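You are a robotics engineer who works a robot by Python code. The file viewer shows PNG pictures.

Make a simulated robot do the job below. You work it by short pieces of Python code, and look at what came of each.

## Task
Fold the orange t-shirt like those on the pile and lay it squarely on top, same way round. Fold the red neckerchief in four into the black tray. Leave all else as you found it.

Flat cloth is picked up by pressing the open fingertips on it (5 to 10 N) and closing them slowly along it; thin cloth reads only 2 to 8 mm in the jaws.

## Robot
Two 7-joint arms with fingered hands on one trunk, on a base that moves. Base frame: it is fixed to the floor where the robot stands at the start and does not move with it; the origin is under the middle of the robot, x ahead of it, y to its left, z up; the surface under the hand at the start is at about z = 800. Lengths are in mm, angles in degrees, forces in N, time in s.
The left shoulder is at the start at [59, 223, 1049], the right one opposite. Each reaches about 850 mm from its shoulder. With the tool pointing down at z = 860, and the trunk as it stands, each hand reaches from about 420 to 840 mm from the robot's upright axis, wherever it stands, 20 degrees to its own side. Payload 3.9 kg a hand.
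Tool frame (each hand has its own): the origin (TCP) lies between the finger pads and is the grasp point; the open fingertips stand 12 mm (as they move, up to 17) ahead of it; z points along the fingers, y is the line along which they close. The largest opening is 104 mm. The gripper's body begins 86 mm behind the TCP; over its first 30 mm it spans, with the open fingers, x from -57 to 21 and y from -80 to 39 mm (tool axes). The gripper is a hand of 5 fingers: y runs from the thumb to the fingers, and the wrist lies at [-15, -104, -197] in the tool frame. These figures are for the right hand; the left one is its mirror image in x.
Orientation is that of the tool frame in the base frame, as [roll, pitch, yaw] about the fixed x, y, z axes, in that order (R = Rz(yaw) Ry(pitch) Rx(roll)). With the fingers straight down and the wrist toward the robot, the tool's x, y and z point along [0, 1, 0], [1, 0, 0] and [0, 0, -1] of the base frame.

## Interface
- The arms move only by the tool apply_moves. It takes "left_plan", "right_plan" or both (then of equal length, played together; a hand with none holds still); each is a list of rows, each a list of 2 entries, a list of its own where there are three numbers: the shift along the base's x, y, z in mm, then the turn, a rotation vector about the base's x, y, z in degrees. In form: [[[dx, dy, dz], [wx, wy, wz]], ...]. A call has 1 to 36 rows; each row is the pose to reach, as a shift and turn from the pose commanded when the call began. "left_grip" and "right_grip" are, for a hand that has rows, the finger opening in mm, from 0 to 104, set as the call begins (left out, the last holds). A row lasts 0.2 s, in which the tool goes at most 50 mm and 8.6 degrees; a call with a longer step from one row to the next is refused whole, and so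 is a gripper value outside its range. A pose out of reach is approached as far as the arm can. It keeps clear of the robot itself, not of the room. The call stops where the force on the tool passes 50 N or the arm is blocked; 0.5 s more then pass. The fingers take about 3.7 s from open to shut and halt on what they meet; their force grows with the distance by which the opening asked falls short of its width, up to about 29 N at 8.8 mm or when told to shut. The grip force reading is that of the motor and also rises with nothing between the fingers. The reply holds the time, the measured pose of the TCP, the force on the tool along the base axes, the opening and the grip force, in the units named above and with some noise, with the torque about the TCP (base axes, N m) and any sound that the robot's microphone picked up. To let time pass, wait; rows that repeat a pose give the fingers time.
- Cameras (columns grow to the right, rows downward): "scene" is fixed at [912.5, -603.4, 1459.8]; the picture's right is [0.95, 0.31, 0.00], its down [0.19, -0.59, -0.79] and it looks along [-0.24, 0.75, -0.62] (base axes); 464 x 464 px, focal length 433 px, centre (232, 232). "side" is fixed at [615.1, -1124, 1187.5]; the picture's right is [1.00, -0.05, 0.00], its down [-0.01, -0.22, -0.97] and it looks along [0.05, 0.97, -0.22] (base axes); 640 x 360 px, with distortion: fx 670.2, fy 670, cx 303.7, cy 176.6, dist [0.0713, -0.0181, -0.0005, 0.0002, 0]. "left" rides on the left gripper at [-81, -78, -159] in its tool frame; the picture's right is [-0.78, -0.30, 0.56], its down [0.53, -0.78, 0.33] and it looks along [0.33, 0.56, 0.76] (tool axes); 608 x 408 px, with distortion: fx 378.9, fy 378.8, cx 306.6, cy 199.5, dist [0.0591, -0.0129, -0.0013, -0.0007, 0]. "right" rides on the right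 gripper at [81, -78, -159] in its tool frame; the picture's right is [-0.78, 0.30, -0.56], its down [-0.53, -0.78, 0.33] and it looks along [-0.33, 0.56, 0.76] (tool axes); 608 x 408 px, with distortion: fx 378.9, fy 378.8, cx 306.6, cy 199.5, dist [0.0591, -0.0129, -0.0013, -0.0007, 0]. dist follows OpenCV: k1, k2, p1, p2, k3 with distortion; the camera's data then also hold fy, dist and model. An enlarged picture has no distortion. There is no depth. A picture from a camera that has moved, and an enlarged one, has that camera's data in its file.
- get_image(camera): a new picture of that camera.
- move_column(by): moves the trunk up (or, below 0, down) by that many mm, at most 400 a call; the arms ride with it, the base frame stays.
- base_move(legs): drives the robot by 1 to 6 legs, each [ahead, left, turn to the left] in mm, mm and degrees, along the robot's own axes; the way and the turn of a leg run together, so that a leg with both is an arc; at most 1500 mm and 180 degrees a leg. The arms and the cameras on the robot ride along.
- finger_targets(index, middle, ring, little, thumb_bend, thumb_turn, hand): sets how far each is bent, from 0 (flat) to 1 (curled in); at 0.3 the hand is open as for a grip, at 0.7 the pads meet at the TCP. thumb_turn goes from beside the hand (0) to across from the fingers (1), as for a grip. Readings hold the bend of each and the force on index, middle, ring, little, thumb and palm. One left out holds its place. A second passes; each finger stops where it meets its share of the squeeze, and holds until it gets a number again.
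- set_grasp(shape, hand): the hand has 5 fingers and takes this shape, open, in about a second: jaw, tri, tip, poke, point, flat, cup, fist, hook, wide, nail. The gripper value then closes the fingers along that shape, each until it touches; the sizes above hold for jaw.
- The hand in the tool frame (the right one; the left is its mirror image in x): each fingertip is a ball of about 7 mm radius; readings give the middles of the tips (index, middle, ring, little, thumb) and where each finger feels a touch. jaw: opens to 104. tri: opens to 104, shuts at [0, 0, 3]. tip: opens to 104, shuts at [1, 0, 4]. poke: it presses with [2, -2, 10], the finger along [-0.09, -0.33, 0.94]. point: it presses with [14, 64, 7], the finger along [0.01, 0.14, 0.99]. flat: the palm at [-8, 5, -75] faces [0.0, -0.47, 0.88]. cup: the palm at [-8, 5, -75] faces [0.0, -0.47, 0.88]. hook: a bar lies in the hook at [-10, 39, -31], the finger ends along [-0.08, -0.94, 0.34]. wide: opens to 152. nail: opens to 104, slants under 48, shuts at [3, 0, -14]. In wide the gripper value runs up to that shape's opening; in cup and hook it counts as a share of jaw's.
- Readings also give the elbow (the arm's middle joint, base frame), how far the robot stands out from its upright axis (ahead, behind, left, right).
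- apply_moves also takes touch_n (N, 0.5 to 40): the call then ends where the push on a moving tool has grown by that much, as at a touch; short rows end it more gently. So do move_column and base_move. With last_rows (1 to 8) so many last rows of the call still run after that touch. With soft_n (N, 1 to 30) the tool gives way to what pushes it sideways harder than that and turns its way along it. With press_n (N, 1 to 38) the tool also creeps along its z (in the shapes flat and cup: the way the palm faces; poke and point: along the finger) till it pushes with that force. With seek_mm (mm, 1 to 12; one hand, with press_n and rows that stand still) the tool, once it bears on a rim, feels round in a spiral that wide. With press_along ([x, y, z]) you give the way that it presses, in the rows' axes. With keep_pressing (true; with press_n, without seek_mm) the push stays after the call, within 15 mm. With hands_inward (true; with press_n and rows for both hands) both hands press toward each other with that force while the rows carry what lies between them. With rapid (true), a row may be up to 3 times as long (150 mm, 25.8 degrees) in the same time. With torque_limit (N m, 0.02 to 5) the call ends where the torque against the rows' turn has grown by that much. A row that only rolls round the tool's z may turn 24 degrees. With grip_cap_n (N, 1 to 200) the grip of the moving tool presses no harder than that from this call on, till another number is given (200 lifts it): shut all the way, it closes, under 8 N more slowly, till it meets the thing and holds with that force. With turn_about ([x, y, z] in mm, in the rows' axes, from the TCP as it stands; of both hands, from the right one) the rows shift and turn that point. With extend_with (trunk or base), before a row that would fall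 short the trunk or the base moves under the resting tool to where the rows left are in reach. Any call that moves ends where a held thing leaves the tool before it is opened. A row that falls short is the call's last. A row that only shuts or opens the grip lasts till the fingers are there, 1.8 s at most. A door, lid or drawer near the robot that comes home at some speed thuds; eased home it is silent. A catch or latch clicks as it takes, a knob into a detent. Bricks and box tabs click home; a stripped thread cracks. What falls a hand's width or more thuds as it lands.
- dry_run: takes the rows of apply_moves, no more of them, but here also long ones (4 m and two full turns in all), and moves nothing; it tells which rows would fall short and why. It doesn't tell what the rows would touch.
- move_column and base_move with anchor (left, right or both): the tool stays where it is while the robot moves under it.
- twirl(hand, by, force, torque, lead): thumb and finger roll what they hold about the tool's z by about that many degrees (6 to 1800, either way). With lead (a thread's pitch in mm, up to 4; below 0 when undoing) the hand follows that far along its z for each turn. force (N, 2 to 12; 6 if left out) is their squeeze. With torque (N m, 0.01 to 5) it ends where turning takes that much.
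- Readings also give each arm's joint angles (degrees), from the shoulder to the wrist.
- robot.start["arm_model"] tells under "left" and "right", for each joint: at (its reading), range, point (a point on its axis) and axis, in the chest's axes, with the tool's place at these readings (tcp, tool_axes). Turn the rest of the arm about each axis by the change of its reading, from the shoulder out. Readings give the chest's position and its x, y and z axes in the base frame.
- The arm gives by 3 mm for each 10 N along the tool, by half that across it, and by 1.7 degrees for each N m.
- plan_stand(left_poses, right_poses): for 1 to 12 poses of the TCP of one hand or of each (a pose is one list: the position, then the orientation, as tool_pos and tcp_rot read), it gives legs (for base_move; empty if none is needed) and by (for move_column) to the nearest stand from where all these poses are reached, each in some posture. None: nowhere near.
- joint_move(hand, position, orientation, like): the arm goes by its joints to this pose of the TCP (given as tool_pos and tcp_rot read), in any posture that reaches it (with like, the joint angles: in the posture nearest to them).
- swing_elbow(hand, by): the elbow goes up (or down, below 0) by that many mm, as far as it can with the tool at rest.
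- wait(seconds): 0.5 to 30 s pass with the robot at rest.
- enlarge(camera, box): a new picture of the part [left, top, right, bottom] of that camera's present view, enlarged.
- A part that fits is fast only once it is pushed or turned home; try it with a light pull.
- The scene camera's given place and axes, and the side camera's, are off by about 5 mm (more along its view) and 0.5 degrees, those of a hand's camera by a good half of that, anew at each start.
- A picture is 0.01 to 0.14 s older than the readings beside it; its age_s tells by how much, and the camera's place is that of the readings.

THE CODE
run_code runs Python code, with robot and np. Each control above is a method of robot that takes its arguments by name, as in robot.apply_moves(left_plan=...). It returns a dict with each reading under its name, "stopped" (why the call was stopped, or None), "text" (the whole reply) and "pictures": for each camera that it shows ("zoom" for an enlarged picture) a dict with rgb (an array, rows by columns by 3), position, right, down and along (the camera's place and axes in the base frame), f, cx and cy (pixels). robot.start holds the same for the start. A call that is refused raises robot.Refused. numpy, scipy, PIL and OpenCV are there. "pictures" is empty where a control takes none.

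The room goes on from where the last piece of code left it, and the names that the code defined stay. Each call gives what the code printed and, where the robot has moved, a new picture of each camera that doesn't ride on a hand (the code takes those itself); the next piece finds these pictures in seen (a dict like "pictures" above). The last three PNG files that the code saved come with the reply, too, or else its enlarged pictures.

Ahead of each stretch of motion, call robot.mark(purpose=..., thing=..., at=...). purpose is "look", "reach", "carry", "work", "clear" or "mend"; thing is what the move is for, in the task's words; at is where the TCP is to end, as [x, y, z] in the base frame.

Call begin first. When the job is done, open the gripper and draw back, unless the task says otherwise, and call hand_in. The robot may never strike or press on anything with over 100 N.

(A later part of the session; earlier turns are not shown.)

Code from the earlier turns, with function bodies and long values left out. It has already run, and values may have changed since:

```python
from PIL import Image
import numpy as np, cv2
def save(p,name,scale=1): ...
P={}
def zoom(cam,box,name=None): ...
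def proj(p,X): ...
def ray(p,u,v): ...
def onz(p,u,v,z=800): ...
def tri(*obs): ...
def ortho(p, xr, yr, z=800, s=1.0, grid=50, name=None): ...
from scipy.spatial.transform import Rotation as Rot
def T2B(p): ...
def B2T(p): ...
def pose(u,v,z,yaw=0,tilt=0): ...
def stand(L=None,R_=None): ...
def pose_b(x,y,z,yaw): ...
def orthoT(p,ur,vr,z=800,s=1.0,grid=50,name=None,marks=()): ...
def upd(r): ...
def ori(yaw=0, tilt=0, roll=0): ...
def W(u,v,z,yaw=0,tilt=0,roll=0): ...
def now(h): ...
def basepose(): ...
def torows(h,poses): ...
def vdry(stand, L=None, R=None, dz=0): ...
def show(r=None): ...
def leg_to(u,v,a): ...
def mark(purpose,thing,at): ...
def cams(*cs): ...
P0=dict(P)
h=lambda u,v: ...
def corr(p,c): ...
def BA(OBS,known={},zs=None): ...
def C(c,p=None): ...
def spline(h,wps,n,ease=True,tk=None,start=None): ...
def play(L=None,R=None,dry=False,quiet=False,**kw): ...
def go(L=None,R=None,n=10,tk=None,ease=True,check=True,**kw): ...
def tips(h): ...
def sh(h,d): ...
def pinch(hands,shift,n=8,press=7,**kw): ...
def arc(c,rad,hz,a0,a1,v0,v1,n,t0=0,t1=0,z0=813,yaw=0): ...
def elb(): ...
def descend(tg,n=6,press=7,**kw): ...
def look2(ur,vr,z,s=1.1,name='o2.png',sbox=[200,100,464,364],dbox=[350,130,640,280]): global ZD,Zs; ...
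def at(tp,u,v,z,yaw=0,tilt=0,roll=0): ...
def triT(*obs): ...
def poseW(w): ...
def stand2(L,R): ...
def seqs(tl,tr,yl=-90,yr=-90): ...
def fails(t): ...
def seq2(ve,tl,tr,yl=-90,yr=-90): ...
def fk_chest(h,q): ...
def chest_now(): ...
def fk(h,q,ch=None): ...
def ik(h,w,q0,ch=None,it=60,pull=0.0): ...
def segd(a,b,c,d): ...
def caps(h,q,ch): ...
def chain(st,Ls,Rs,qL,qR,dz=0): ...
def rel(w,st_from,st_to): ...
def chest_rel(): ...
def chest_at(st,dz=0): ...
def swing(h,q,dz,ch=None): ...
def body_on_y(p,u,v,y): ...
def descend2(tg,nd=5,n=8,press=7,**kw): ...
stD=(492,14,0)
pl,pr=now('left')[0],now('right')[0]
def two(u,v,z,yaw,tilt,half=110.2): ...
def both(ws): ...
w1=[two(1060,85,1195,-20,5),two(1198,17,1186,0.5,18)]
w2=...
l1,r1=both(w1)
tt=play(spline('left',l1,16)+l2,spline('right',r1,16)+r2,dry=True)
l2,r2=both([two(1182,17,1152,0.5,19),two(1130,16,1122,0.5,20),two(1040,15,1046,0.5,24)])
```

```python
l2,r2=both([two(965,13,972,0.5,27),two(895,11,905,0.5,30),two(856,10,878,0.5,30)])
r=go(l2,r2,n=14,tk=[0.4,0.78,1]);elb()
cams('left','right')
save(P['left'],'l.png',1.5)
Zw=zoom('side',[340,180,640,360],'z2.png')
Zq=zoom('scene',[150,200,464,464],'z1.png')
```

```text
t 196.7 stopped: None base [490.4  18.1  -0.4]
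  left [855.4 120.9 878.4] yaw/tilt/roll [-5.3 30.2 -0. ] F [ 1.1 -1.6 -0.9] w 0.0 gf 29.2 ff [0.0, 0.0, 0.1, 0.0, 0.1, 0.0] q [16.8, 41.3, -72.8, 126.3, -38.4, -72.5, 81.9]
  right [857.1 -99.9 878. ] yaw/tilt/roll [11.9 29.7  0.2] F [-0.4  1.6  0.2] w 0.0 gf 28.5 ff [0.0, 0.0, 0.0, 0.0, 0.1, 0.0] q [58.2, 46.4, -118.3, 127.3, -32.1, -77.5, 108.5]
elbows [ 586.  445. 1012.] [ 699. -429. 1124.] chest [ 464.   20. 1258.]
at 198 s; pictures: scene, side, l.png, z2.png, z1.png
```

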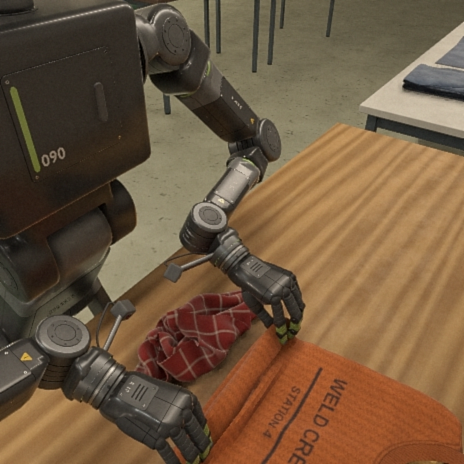

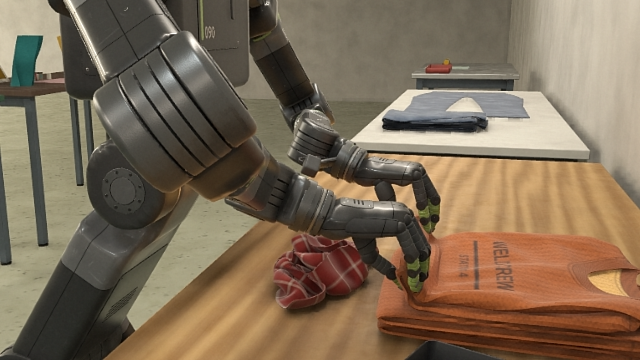

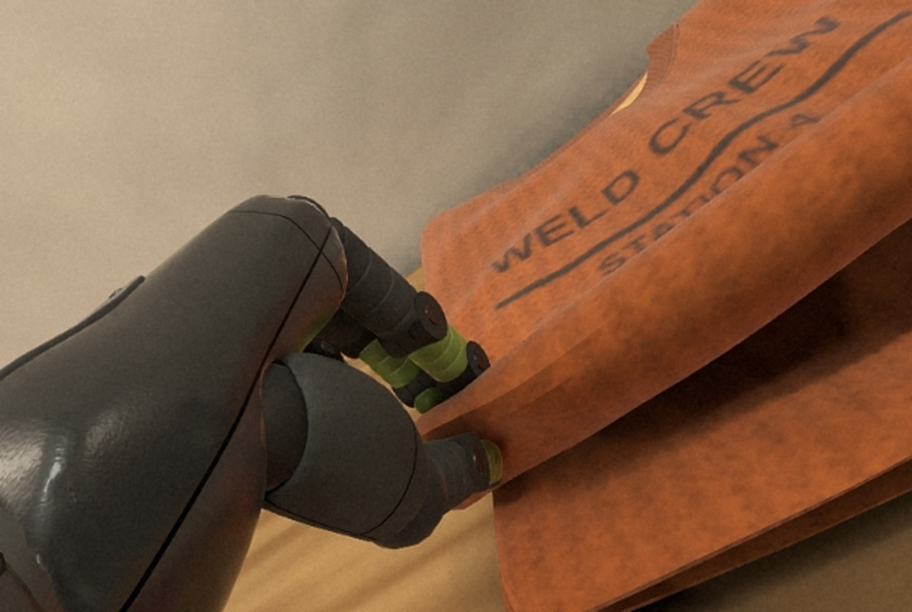

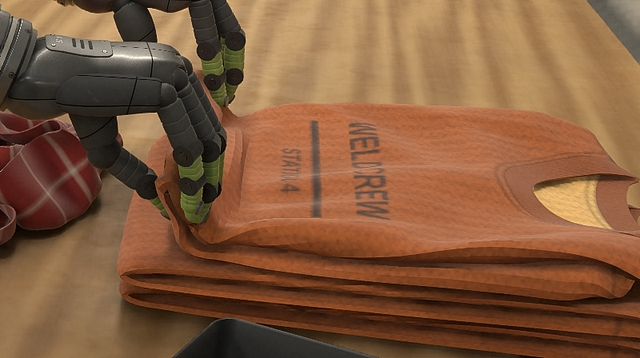

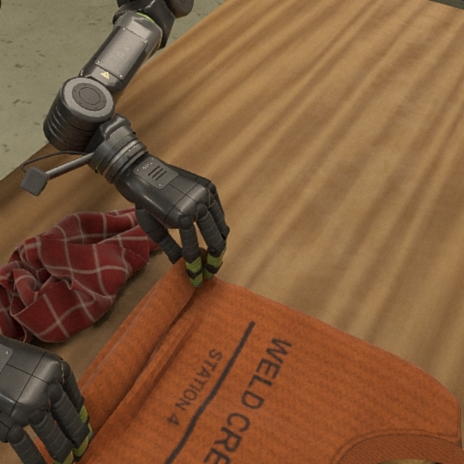

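```python
print('line L',triT(('scene',Zq,254,323),('side',Zw,314,122),('left',P['left'],497/1.5,307/1.5)))
print('line R',triT(('side',Zw,317,217),('left',P['left'],910/1.5,12/1.5)))
a=orthoT(C('scene',Zq),(760,1220),(-200,220),866,1.5)
b=orthoT(C('side',Zw),(760,1220),(-200,220),866,1.5)
c=orthoT(C('right'),(760,1220),(-200,220),866,1.5)
Image.fromarray(np.hstack([a,b,c])).save('o1.png')
save(P['right'],'r.png',1.5)
Zw2=zoom('side',[520,230,640,360],'z2.png')
```

```text
line L (array([932., 110., 864.]), [1.1, 2.0, 1.4])
line R (array([933., -79., 862.]), [1.1, 1.1])
at 202 s; pictures: o1.png, r.png, z2.png
```

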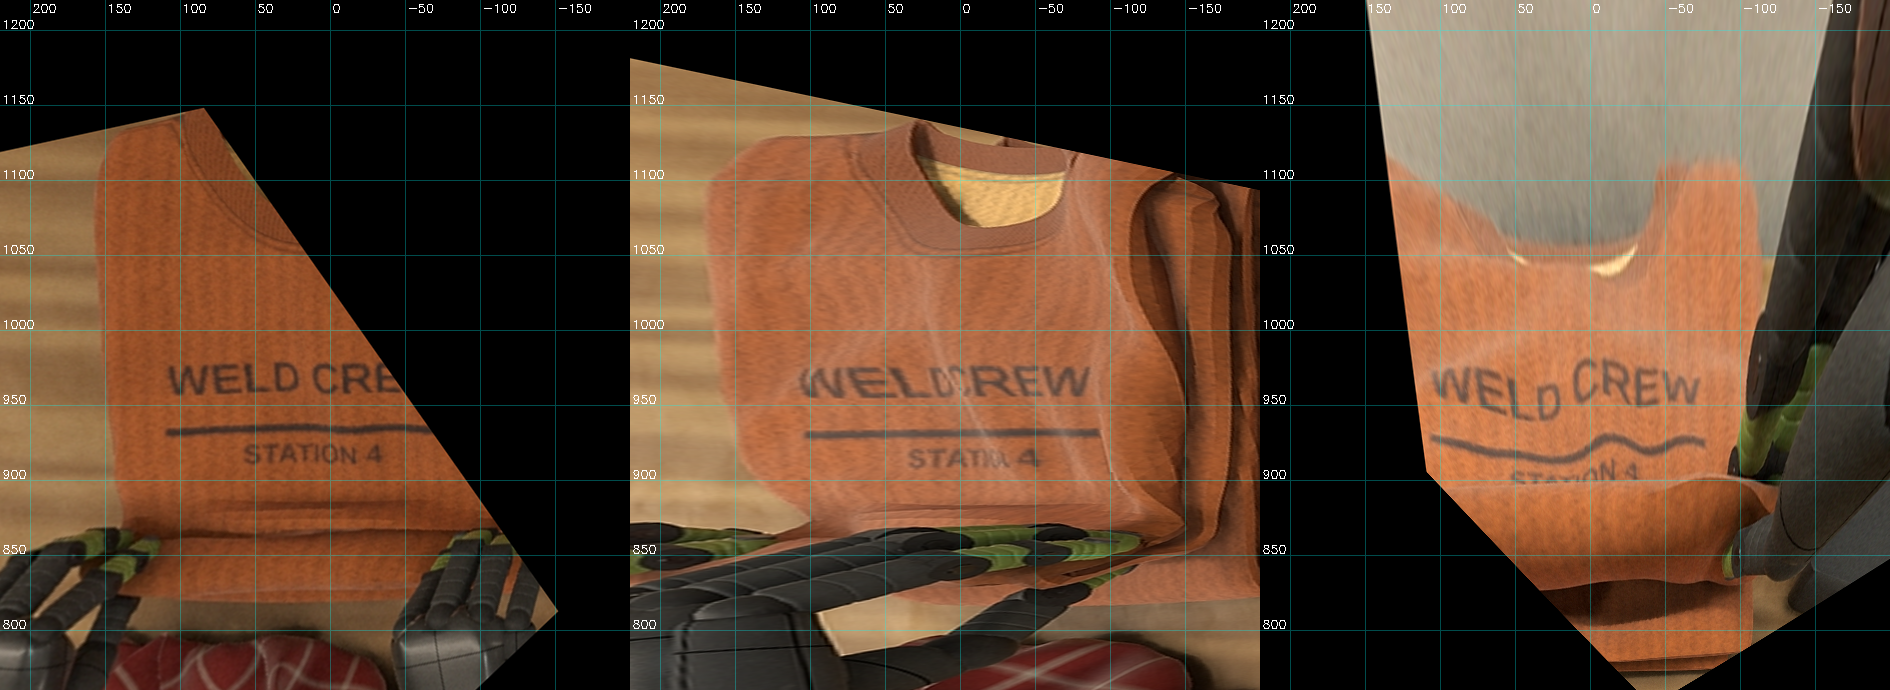

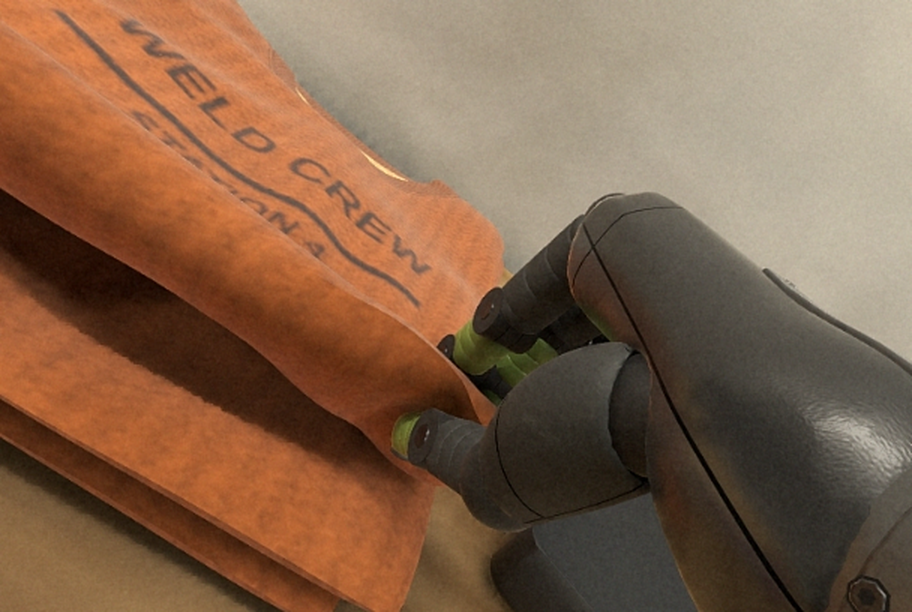

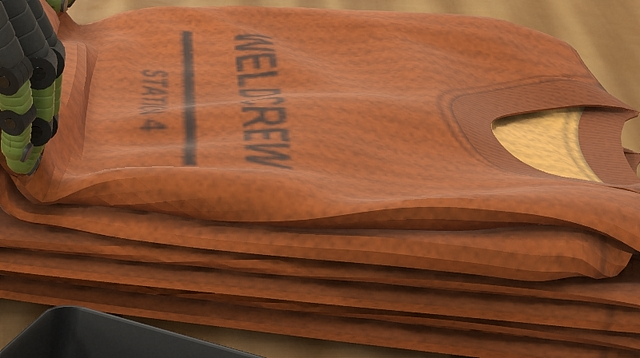

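```python
l2,r2=both([two(848,10,866,0.5,28)])
r=go(l2,r2,n=4)
mark('clear','orange t-shirt',[775,10,925])
l2,r2=both([two(845,10,866,0.5,26),two(812,10,873,0.5,18),two(782,10,890,0.5,3),two(775,10,930,0.5,-5)])
r=go(l2,r2,n=16,tk=[0.3,0.56,0.78,1],left_grip=34,right_grip=34);elb()
cams('left','right')
save(P['left'],'l.png',1.5)
Zw=zoom('side',[340,180,640,360],'z2.png')
Zq=zoom('scene',[150,200,464,464],'z1.png')
```

```text
t 204.4 stopped: None base [490.4  18.1  -0.4]
  left [847.1 119.6 866.8] yaw/tilt/roll [-5.1 28.2 -0. ] F [ 2.5 -1.7  2. ] w 0.0 gf 28.6 ff [0.0, 0.0, 0.1, 0.0, 0.1, 0.1] q [15.8, 40.8, -72.9, 125.7, -37.6, -72.8, 81.6]
  right [ 849.1 -100.2  866.6] yaw/tilt/roll [11.8 28.3  0.1] F [1.3 1.2 2.7] w 0.0 gf 29.2 ff [0.1, 0.0, 0.0, 0.0, 0.0, 0.1] q [56.7, 46.0, -118.4, 126.6, -32.1, -77.6, 108.4]
t 208.1 stopped: None base [490.4  18.1  -0.4]
  left [773.6 120.3 928.9] yaw/tilt/roll [-5.2 -5.   0. ] F [-0.2 -0.2 -0.2] w 36.0 gf 0.1 ff [0.0, 0.0, 0.1, 0.0, 0.0, 0.0] q [26.6, 35.2, -60.4, 142.2, 13.1, -105.5, 65.6]
  right [ 775.5 -100.6  929.5] yaw/tilt/roll [12.5 -4.9  0.2] F [-0.1 -0.1 -0.1] w 34.3 gf 0.0 ff [0.0, 0.1, 0.0, 0.1, 0.0, 0.1] q [74.3, 47.0, -108.1, 143.3, 27.0, -81.6, 92.3]
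elbows [ 638.  418. 1015.] [ 728. -431. 1189.] chest [ 464.   20. 1259.]
at 208 s; pictures: scene, side, l.png, z2.png, z1.png
```

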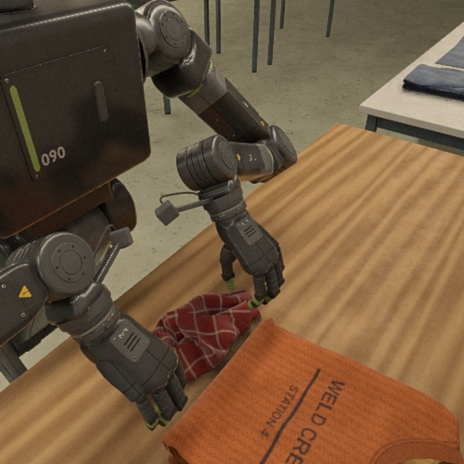

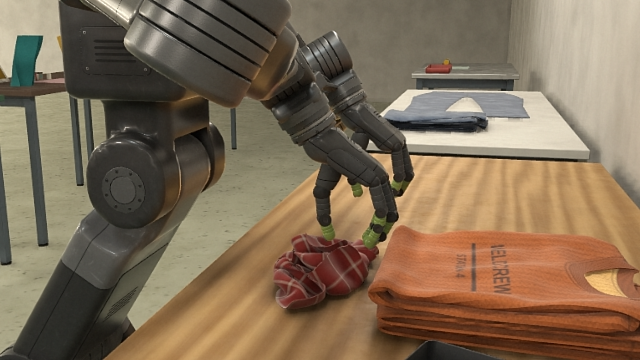

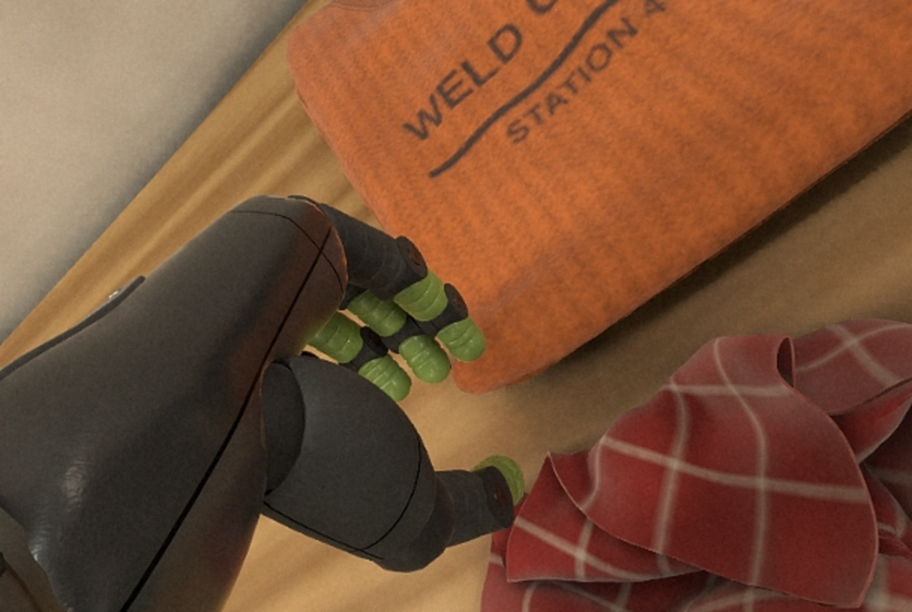

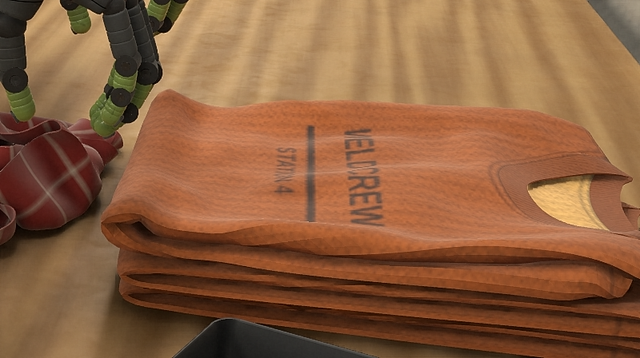

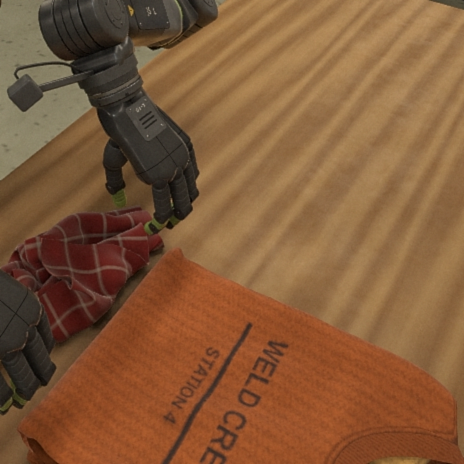

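```python
print('line L',triT(('scene',Zq,250,324),('side',Zw,311,127),('left',P['left'],432/1.5,176/1.5)))
print('nose L',triT(('scene',Zq,174,249),('side',Zw,167,91)),'nose R',triT(('scene',Zq,18,428),('side',Zw,102,222)))
a=orthoT(C('scene',Zq),(760,1220),(-200,220),862,1.5)
b=orthoT(C('left'),(760,1220),(-200,220),862,1.5)
c=orthoT(C('right'),(760,1220),(-200,220),862,1.5)
Image.fromarray(np.hstack([a,b,c])).save('o1.png')
save(P['right'],'r.png',2)
save(P['left'],'l.png',2)
```

```text
line L (array([929., 109., 860.]), [0.2, 1.1, 1.0])
nose L (array([814., 143., 870.]), [1.0, 1.0]) nose R (array([ 802., -117.,  860.]), [0.1, 0.1])
at 208 s; pictures: o1.png, r.png, l.png
```

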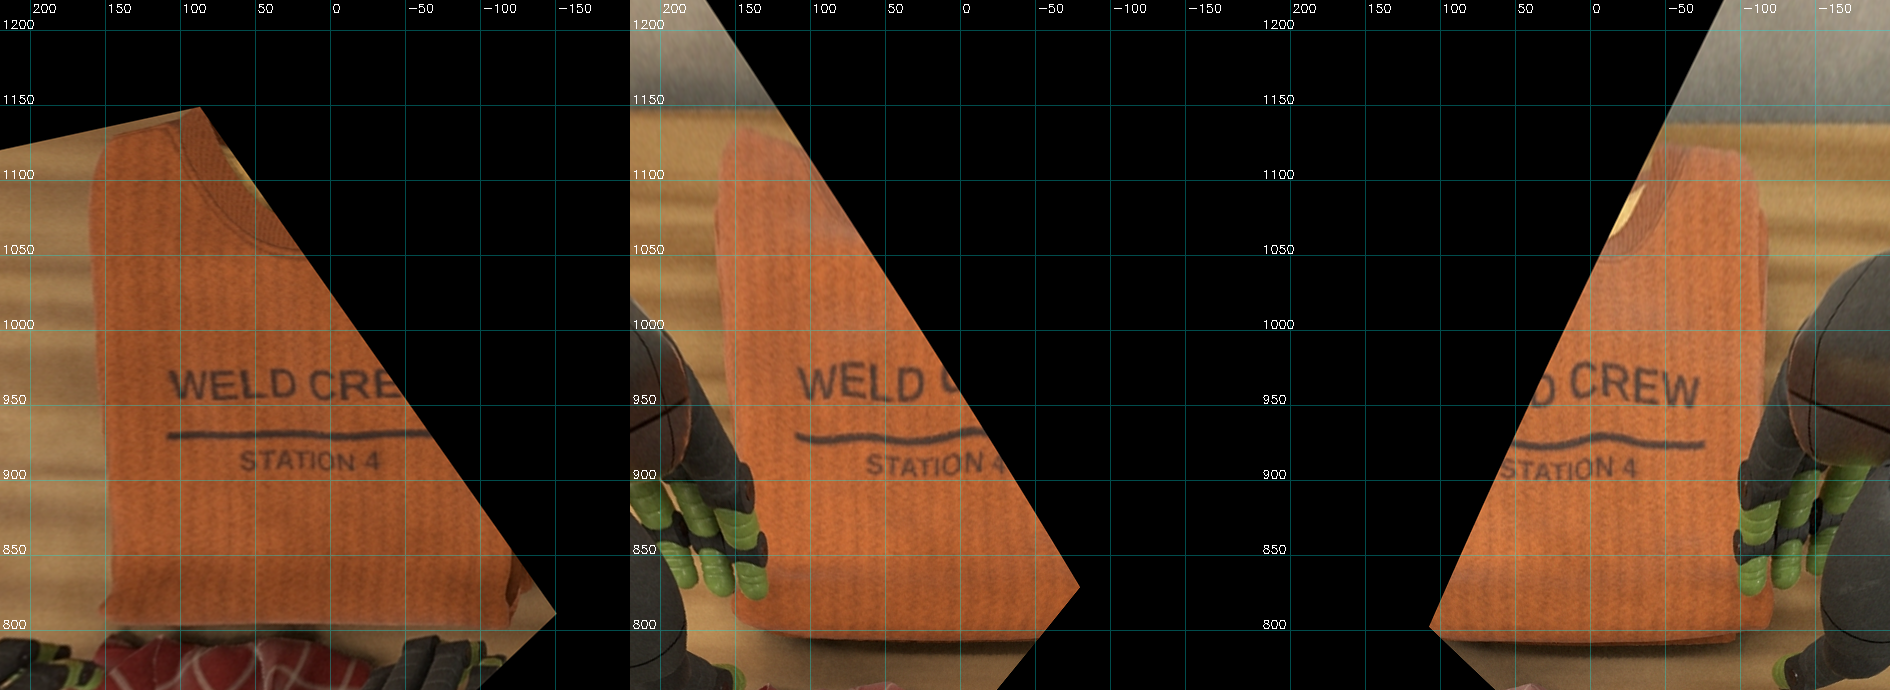

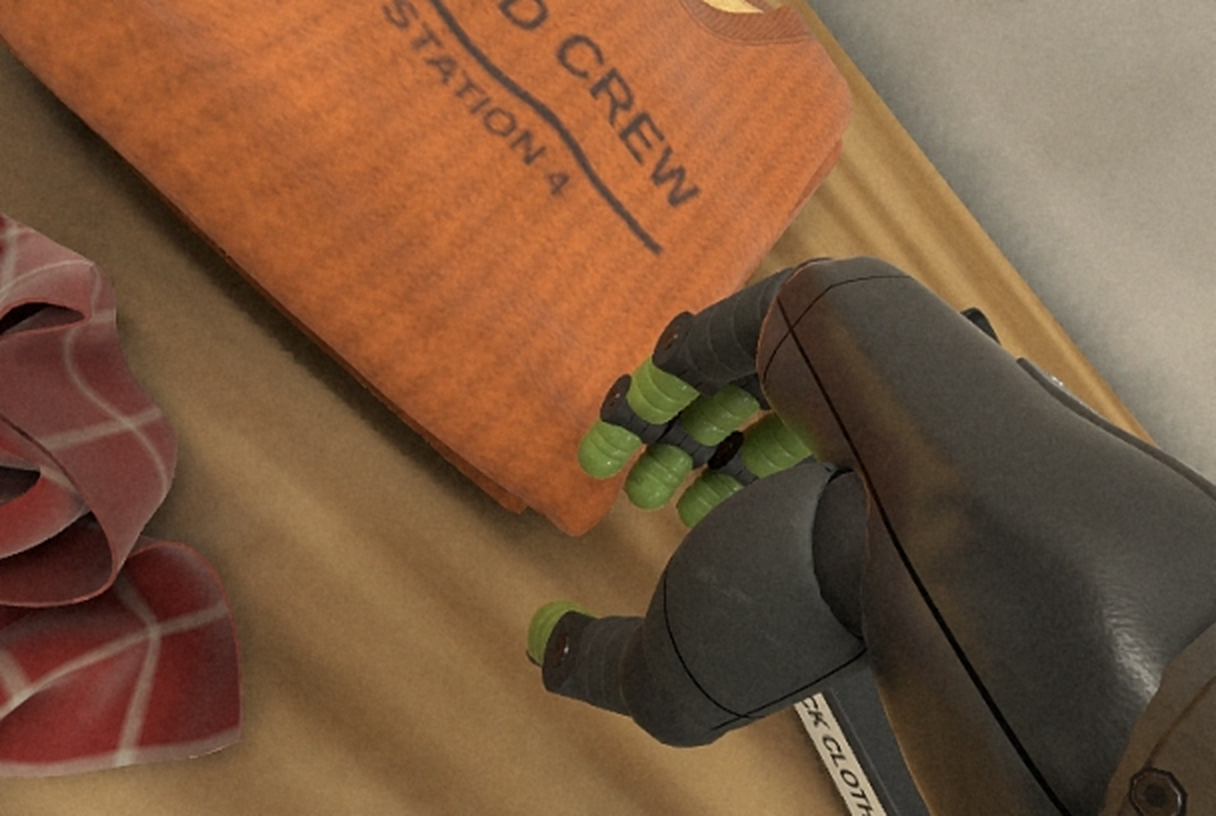

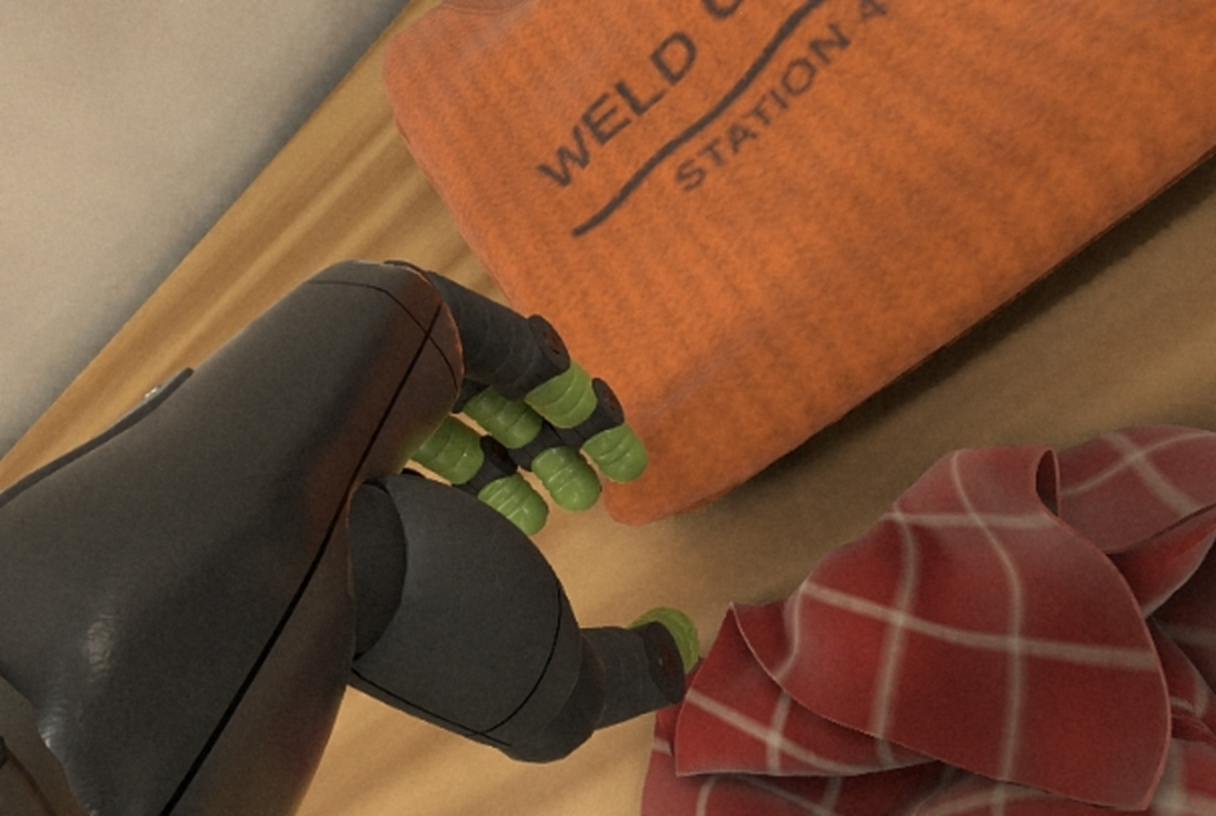

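```python
K1=zoom('side',[262,222,392,320],'z1.png')
K2=zoom('scene',[120,275,270,410],'z2.png')
im=Image.fromarray(np.asarray(P0['right']['rgb']).astype(np.uint8)).crop((40,0,340,240)).resize((1200,960),Image.LANCZOS);im.save('z3.png')
```

```text
at 208 s; pictures: z1.png, z2.png, z3.png
```

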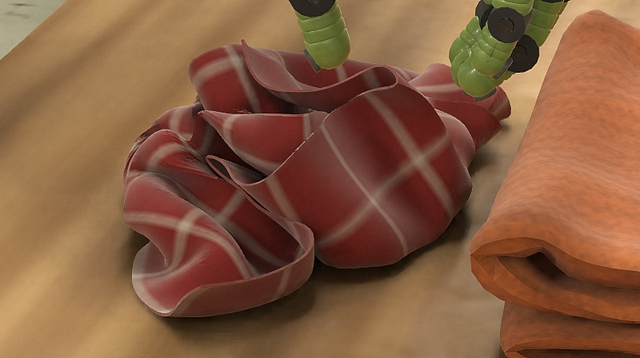

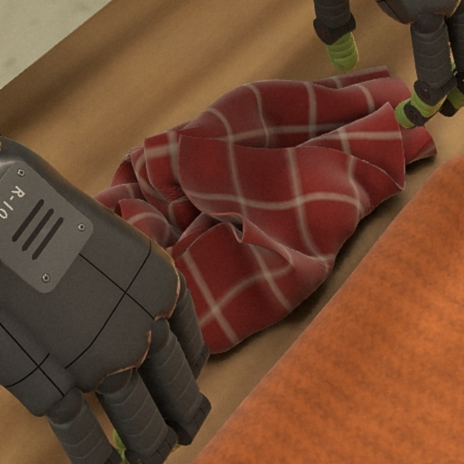

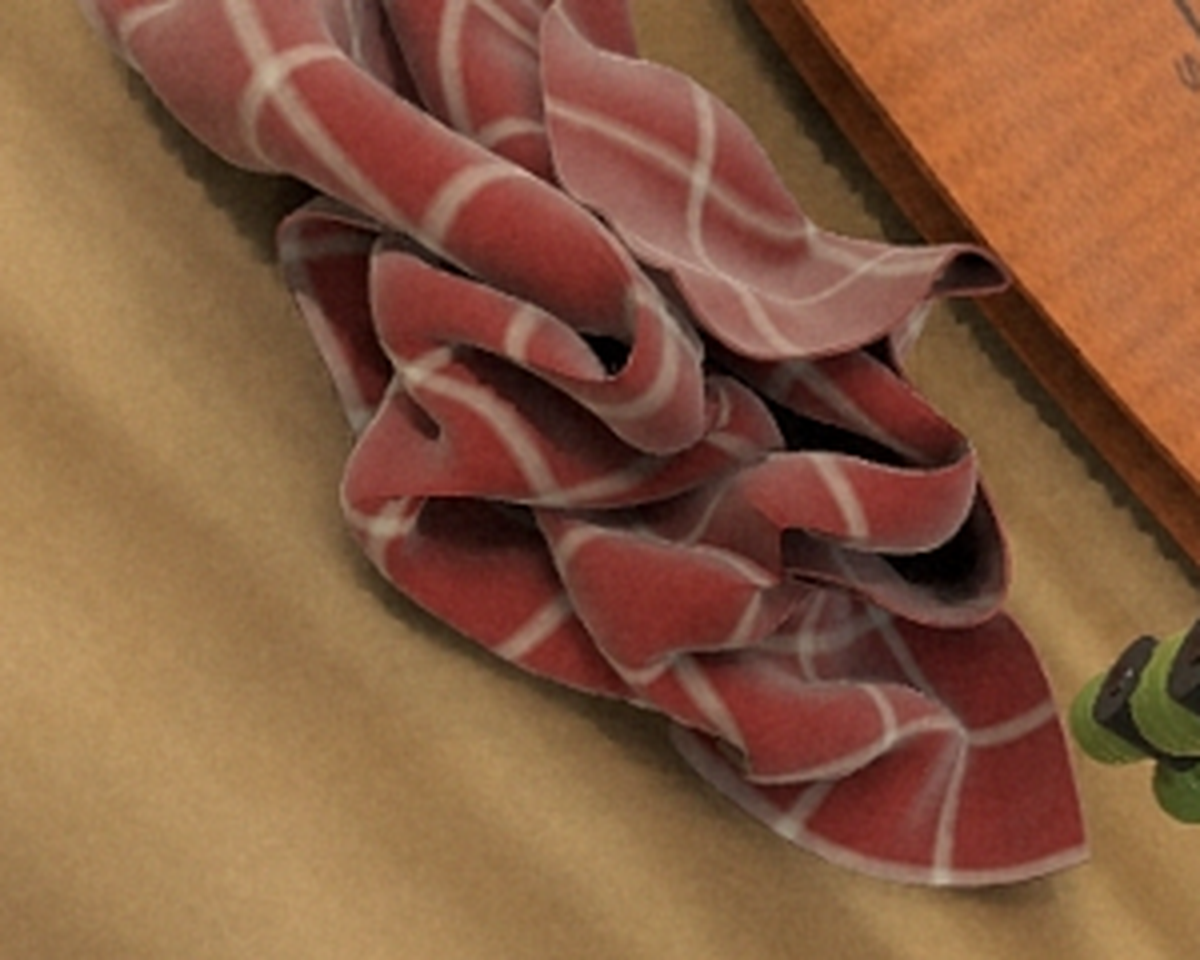

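```python
PK0=dict(P)
mark('reach','red neckerchief',[700,100,870])
r=upd(robot.base_move(legs=[leg_to(325,60,0)]));show();elb()
cams('left','right','scene','side')
PK1=dict(P)
save(P['left'],'l.png',2);save(P['right'],'r.png',2)
K2=zoom('scene',[120,275,270,410],'z2.png')
```

```text
t 210.2 stopped: None base [330.5  64.1  -0.2]
  left [607.7 163.7 929.4] yaw/tilt/roll [-4.8 -4.9  0. ] F [-0.  -0.5 -0.1] w 36.0 gf 0.0 ff [0.1, 0.0, 0.0, 0.0, 0.0, 0.1] q [26.6, 35.1, -60.5, 142.3, 13.0, -105.6, 65.6]
  right [611.2 -57.3 929.8] yaw/tilt/roll [12.8 -5.  -0.1] F [0.1 0.3 0. ] w 34.3 gf 0.1 ff [0.0, 0.0, 0.0, 0.0, 0.0, 0.1] q [74.4, 46.9, -108.0, 143.2, 27.4, -81.8, 92.2]
elbows [ 471.  459. 1015.] [ 567. -387. 1189.] chest [ 298.   62. 1259.]
at 210 s; pictures: scene, side, l.png, r.png, z2.png
```

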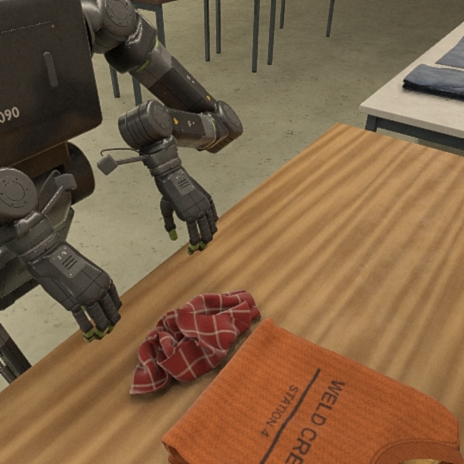

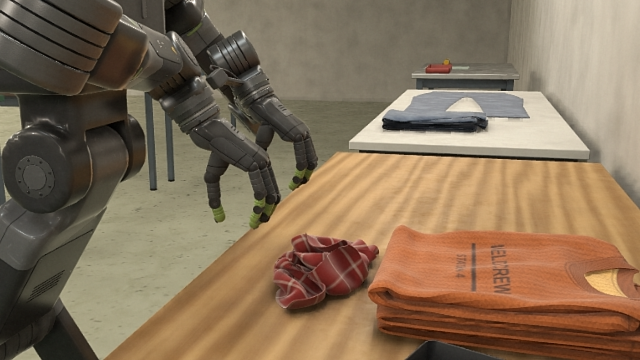

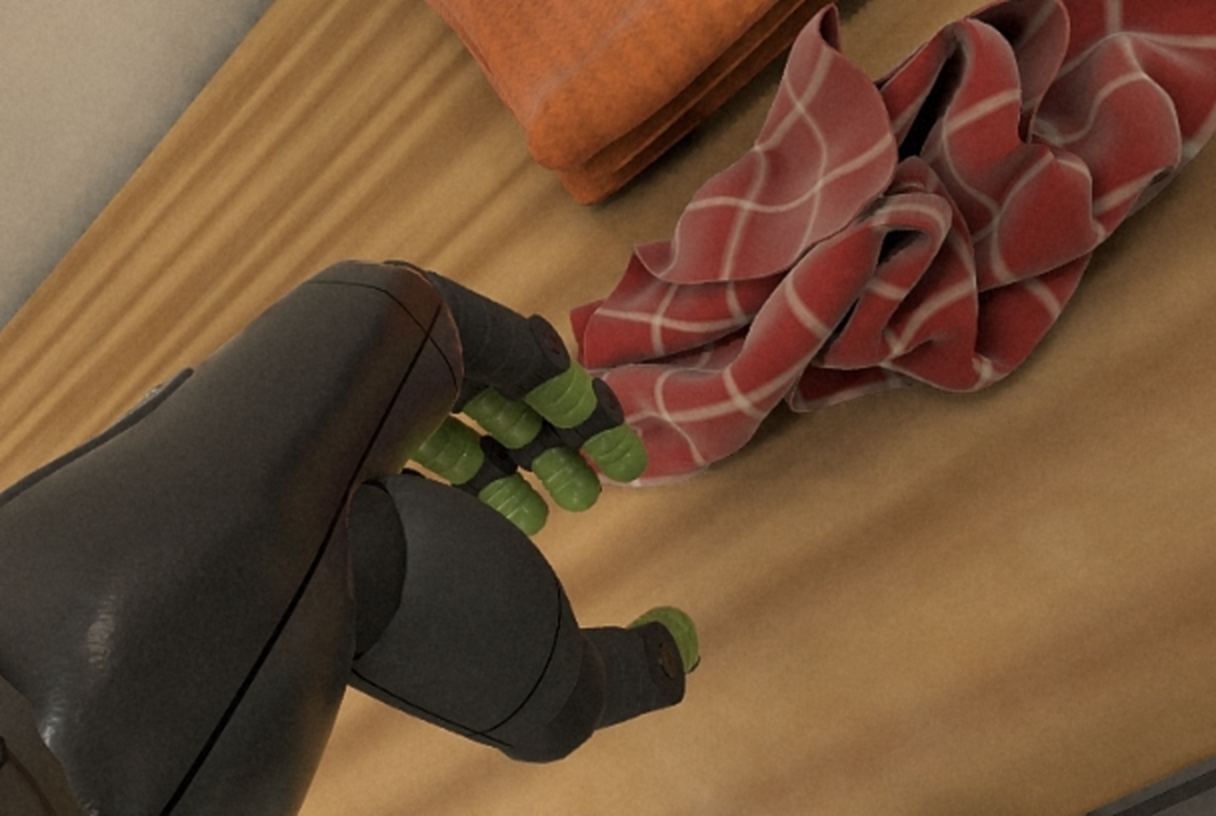

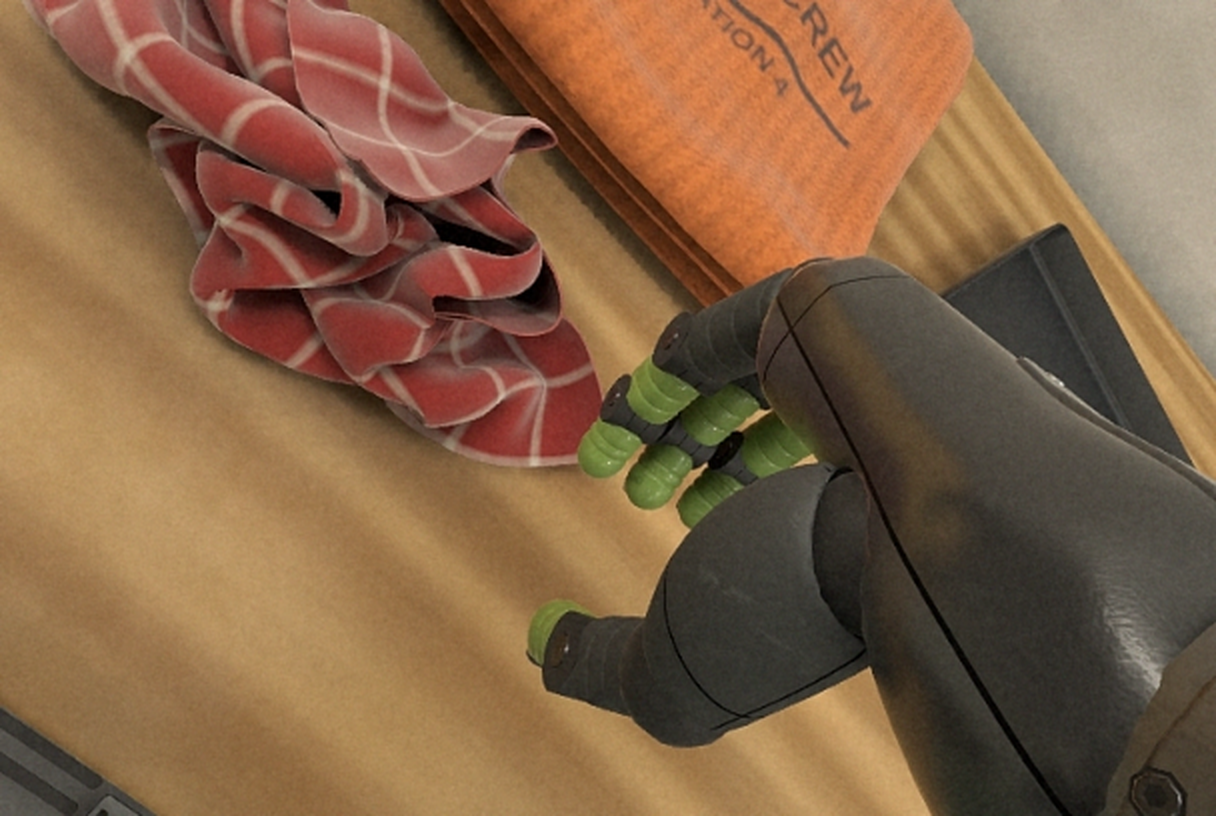

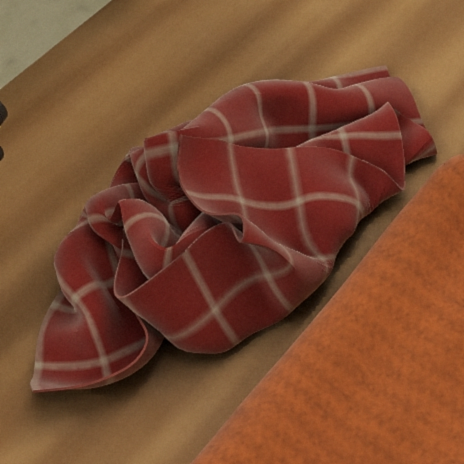

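```python
KL=zoom('left',[290,0,560,200],'z1.png');KR=zoom('right',[60,0,330,200],'z2.png')
print('k3',triT(('side',K1,243,40),('scene',K2,182,137),('left',PK0['left'],*h(1148,808)),('right',PK1['right'],*h(357,160))))
print('k2',triT(('scene',K2,31,389),('right',PK0['right'],*h(241,742)),('right',P0['right'],*h(623,430))))
print('ka',triT(('scene',K2,403,190),('left',PK0['left'],*h(732,603)),('left',PK1['left'],*h(636,246))))
print('kb',triT(('scene',K2,388,103),('left',PK0['left'],*h(679,775))))
print('loop',triT(('side',K1,392,70),('scene',K2,240,238),('left',PK0['left'],*h(1047,448)),('right',PK1['right'],*h(555,138))))
```

```text
k3 (array([677.,  64., 871.]), [0.3, 1.1, 1.2, 0.3])
k2 (array([696., -80., 824.]), [1.1, 1.7, 1.2])
ka (array([777., 144., 815.]), [0.6, 0.5, 0.5])
kb (array([735., 192., 822.]), [0.3, 0.3])
loop (array([748.,  28., 874.]), [1.7, 1.0, 1.5, 1.1])
at 210 s; pictures: z1.png, z2.png
```

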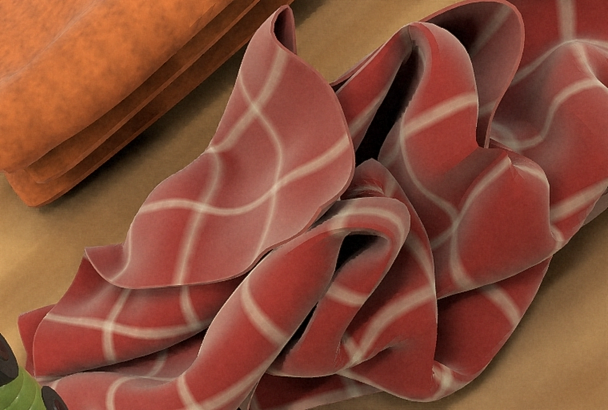

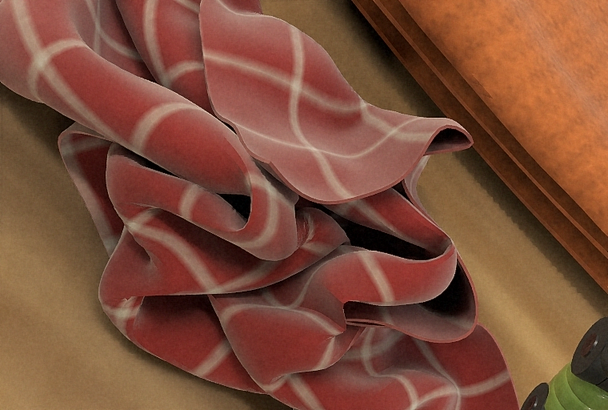

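```python
print('A1',triT(('scene',K2,230,143),('left',PK0['left'],*h(1013,787)),('left',KL,258,265)))
print('A2',triT(('scene',K2,290,148),('left',PK0['left'],*h(880,737)),('left',KL,180,285),('right',KR,205,55)))
print('B1',triT(('scene',K2,186,192),('left',PK0['left'],*h(1163,660)),('left',KL,352,147),('right',KR,345,198)))
print('X11',triT(('scene',K2,243,203),('left',PK0['left'],*h(1015,648)),('left',KL,274,192),('right',KR,300,148)))
print('X21',triT(('scene',K2,300,197),('left',PK0['left'],*h(905,618)),('left',KL,203,207),('right',KR,297,88)))
# dense stereo of the heap from the two hand cameras
def dense(pa,pb,ur,vr,zs,s=2,win=9):
    best=None
    for z in zs:
        A=cv2.cvtColor(orthoT(pa,ur,vr,z,s,grid=0),cv2.COLOR_RGB2GRAY).astype(np.float32)
        B=cv2.cvtColor(orthoT(pb,ur,vr,z,s,grid=0),cv2.COLOR_RGB2GRAY).astype(np.float32)
        f=lambda x:cv2.GaussianBlur(x,(0,0),win/2)
        ma,mb=f(A),f(B);n=(f(A*B)-ma*mb)/np.sqrt((f(A*A)-ma*ma+4)*(f(B*B)-mb*mb+4))
        if best is None: best=n.copy();Z=np.full(n.shape,float(z))
        m=n>best;best[m]=n[m];Z[m]=z
    return Z,best
Z,Q=dense(C('left',KL),C('right',KR),(600,800),(-40,180),np.arange(800,885,1.5),s=3,win=12)
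col=cv2.applyColorMap(np.clip((Z-800)*3,0,255).astype(np.uint8),cv2.COLORMAP_JET)[...,::-1].copy();col[Q<0.6]=0
a=orthoT(C('left',KL),(600,800),(-40,180),855,3,grid=20)
Image.fromarray(np.hstack([a,col])).save('o1.png')
for u in range(700,620,-10): print(u,[int(Z[(800-u)*3,(180-v)*3]) if Q[(800-u)*3,(180-v)*3]>0.6 else 0 for v in range(120,10,-10)])
```

```text
A1 (array([690.,  89., 850.]), [1.5, 1.2, 0.3])
A2 (array([714., 116., 836.]), [1.2, 0.4, 0.2, 1.0])
B1 (array([698.,  42., 859.]), [0.9, 2.0, 0.8, 0.7])
X11 (array([716.,  69., 837.]), [0.3, 0.9, 1.8, 2.3])
X21 (array([738.,  91., 832.]), [2.6, 1.4, 0.3, 1.7])
700 [825, 830, 843, 824, 0, 0, 857, 854, 857, 837, 873]
690 [827, 0, 882, 839, 840, 0, 845, 855, 867, 840, 848]
680 [836, 843, 851, 852, 855, 0, 858, 857, 0, 0, 864]
670 [827, 854, 854, 837, 869, 800, 806, 863, 830, 827, 833]
660 [849, 807, 827, 839, 881, 824, 848, 833, 828, 830, 842]
650 [864, 812, 828, 809, 833, 833, 845, 828, 831, 0, 0]
640 [0, 878, 0, 0, 813, 831, 864, 822, 815, 813, 806]
630 [0, 0, 0, 0, 0, 819, 819, 806, 804, 807, 0]
at 210 s; pictures: o1.png
```

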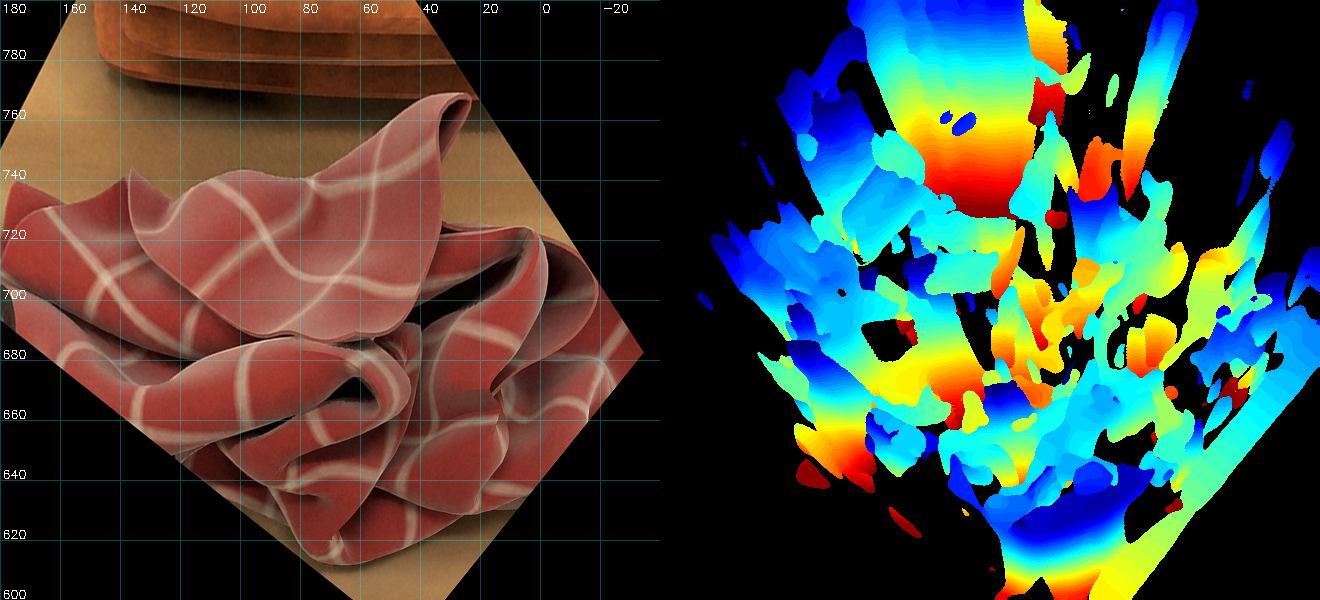

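```python
print('W1',triT(('scene',K2,38,365),('right',PK0['right'],*h(127,762)),('right',PK1['right'],*h(535,461)),('right',P0['right'],*h(551,438))))
print('P1',triT(('scene',K2,107,378),('right',PK0['right'],*h(225,612)),('right',PK1['right'],*h(592,370)),('right',P0['right'],*h(609,355))))
print('X',triT(('scene',K2,101,361),('right',PK0['right'],*h(153,630)),('right',PK1['right'],*h(545,383)),('right',P0['right'],*h(562,368))))
print('k2',triT(('scene',K2,31,389),('right',PK0['right'],*h(241,742)),('right',P0['right'],*h(623,430)),('side',K1,165,313)))
a=orthoT(C('right',P0['right']),(600,800),(-140,60),815,3,grid=20)
b=orthoT(C('scene',K2),(600,800),(-140,60),815,3,grid=20)
Image.fromarray(np.hstack([a,b])).save('o1.png')
a=orthoT(C('right',PK1['right']),(780,1260),(-620,-60),835,1.3)
b=orthoT(C('right',P0['right']),(780,1260),(-620,-60),835,1.3)
Image.fromarray(np.hstack([a,b])).save('o2.png')
```

```text
W1 (array([677., -61., 803.]), [0.6, 1.6, 0.7, 0.8])
P1 (array([722., -51., 820.]), [0.6, 0.5, 0.7, 0.4])
X (array([706., -41., 808.]), [1.2, 1.5, 0.2, 0.7])
k2 (array([693., -82., 817.]), [3.7, 4.9, 6.0, 11.3])
at 210 s; pictures: o1.png, o2.png
```

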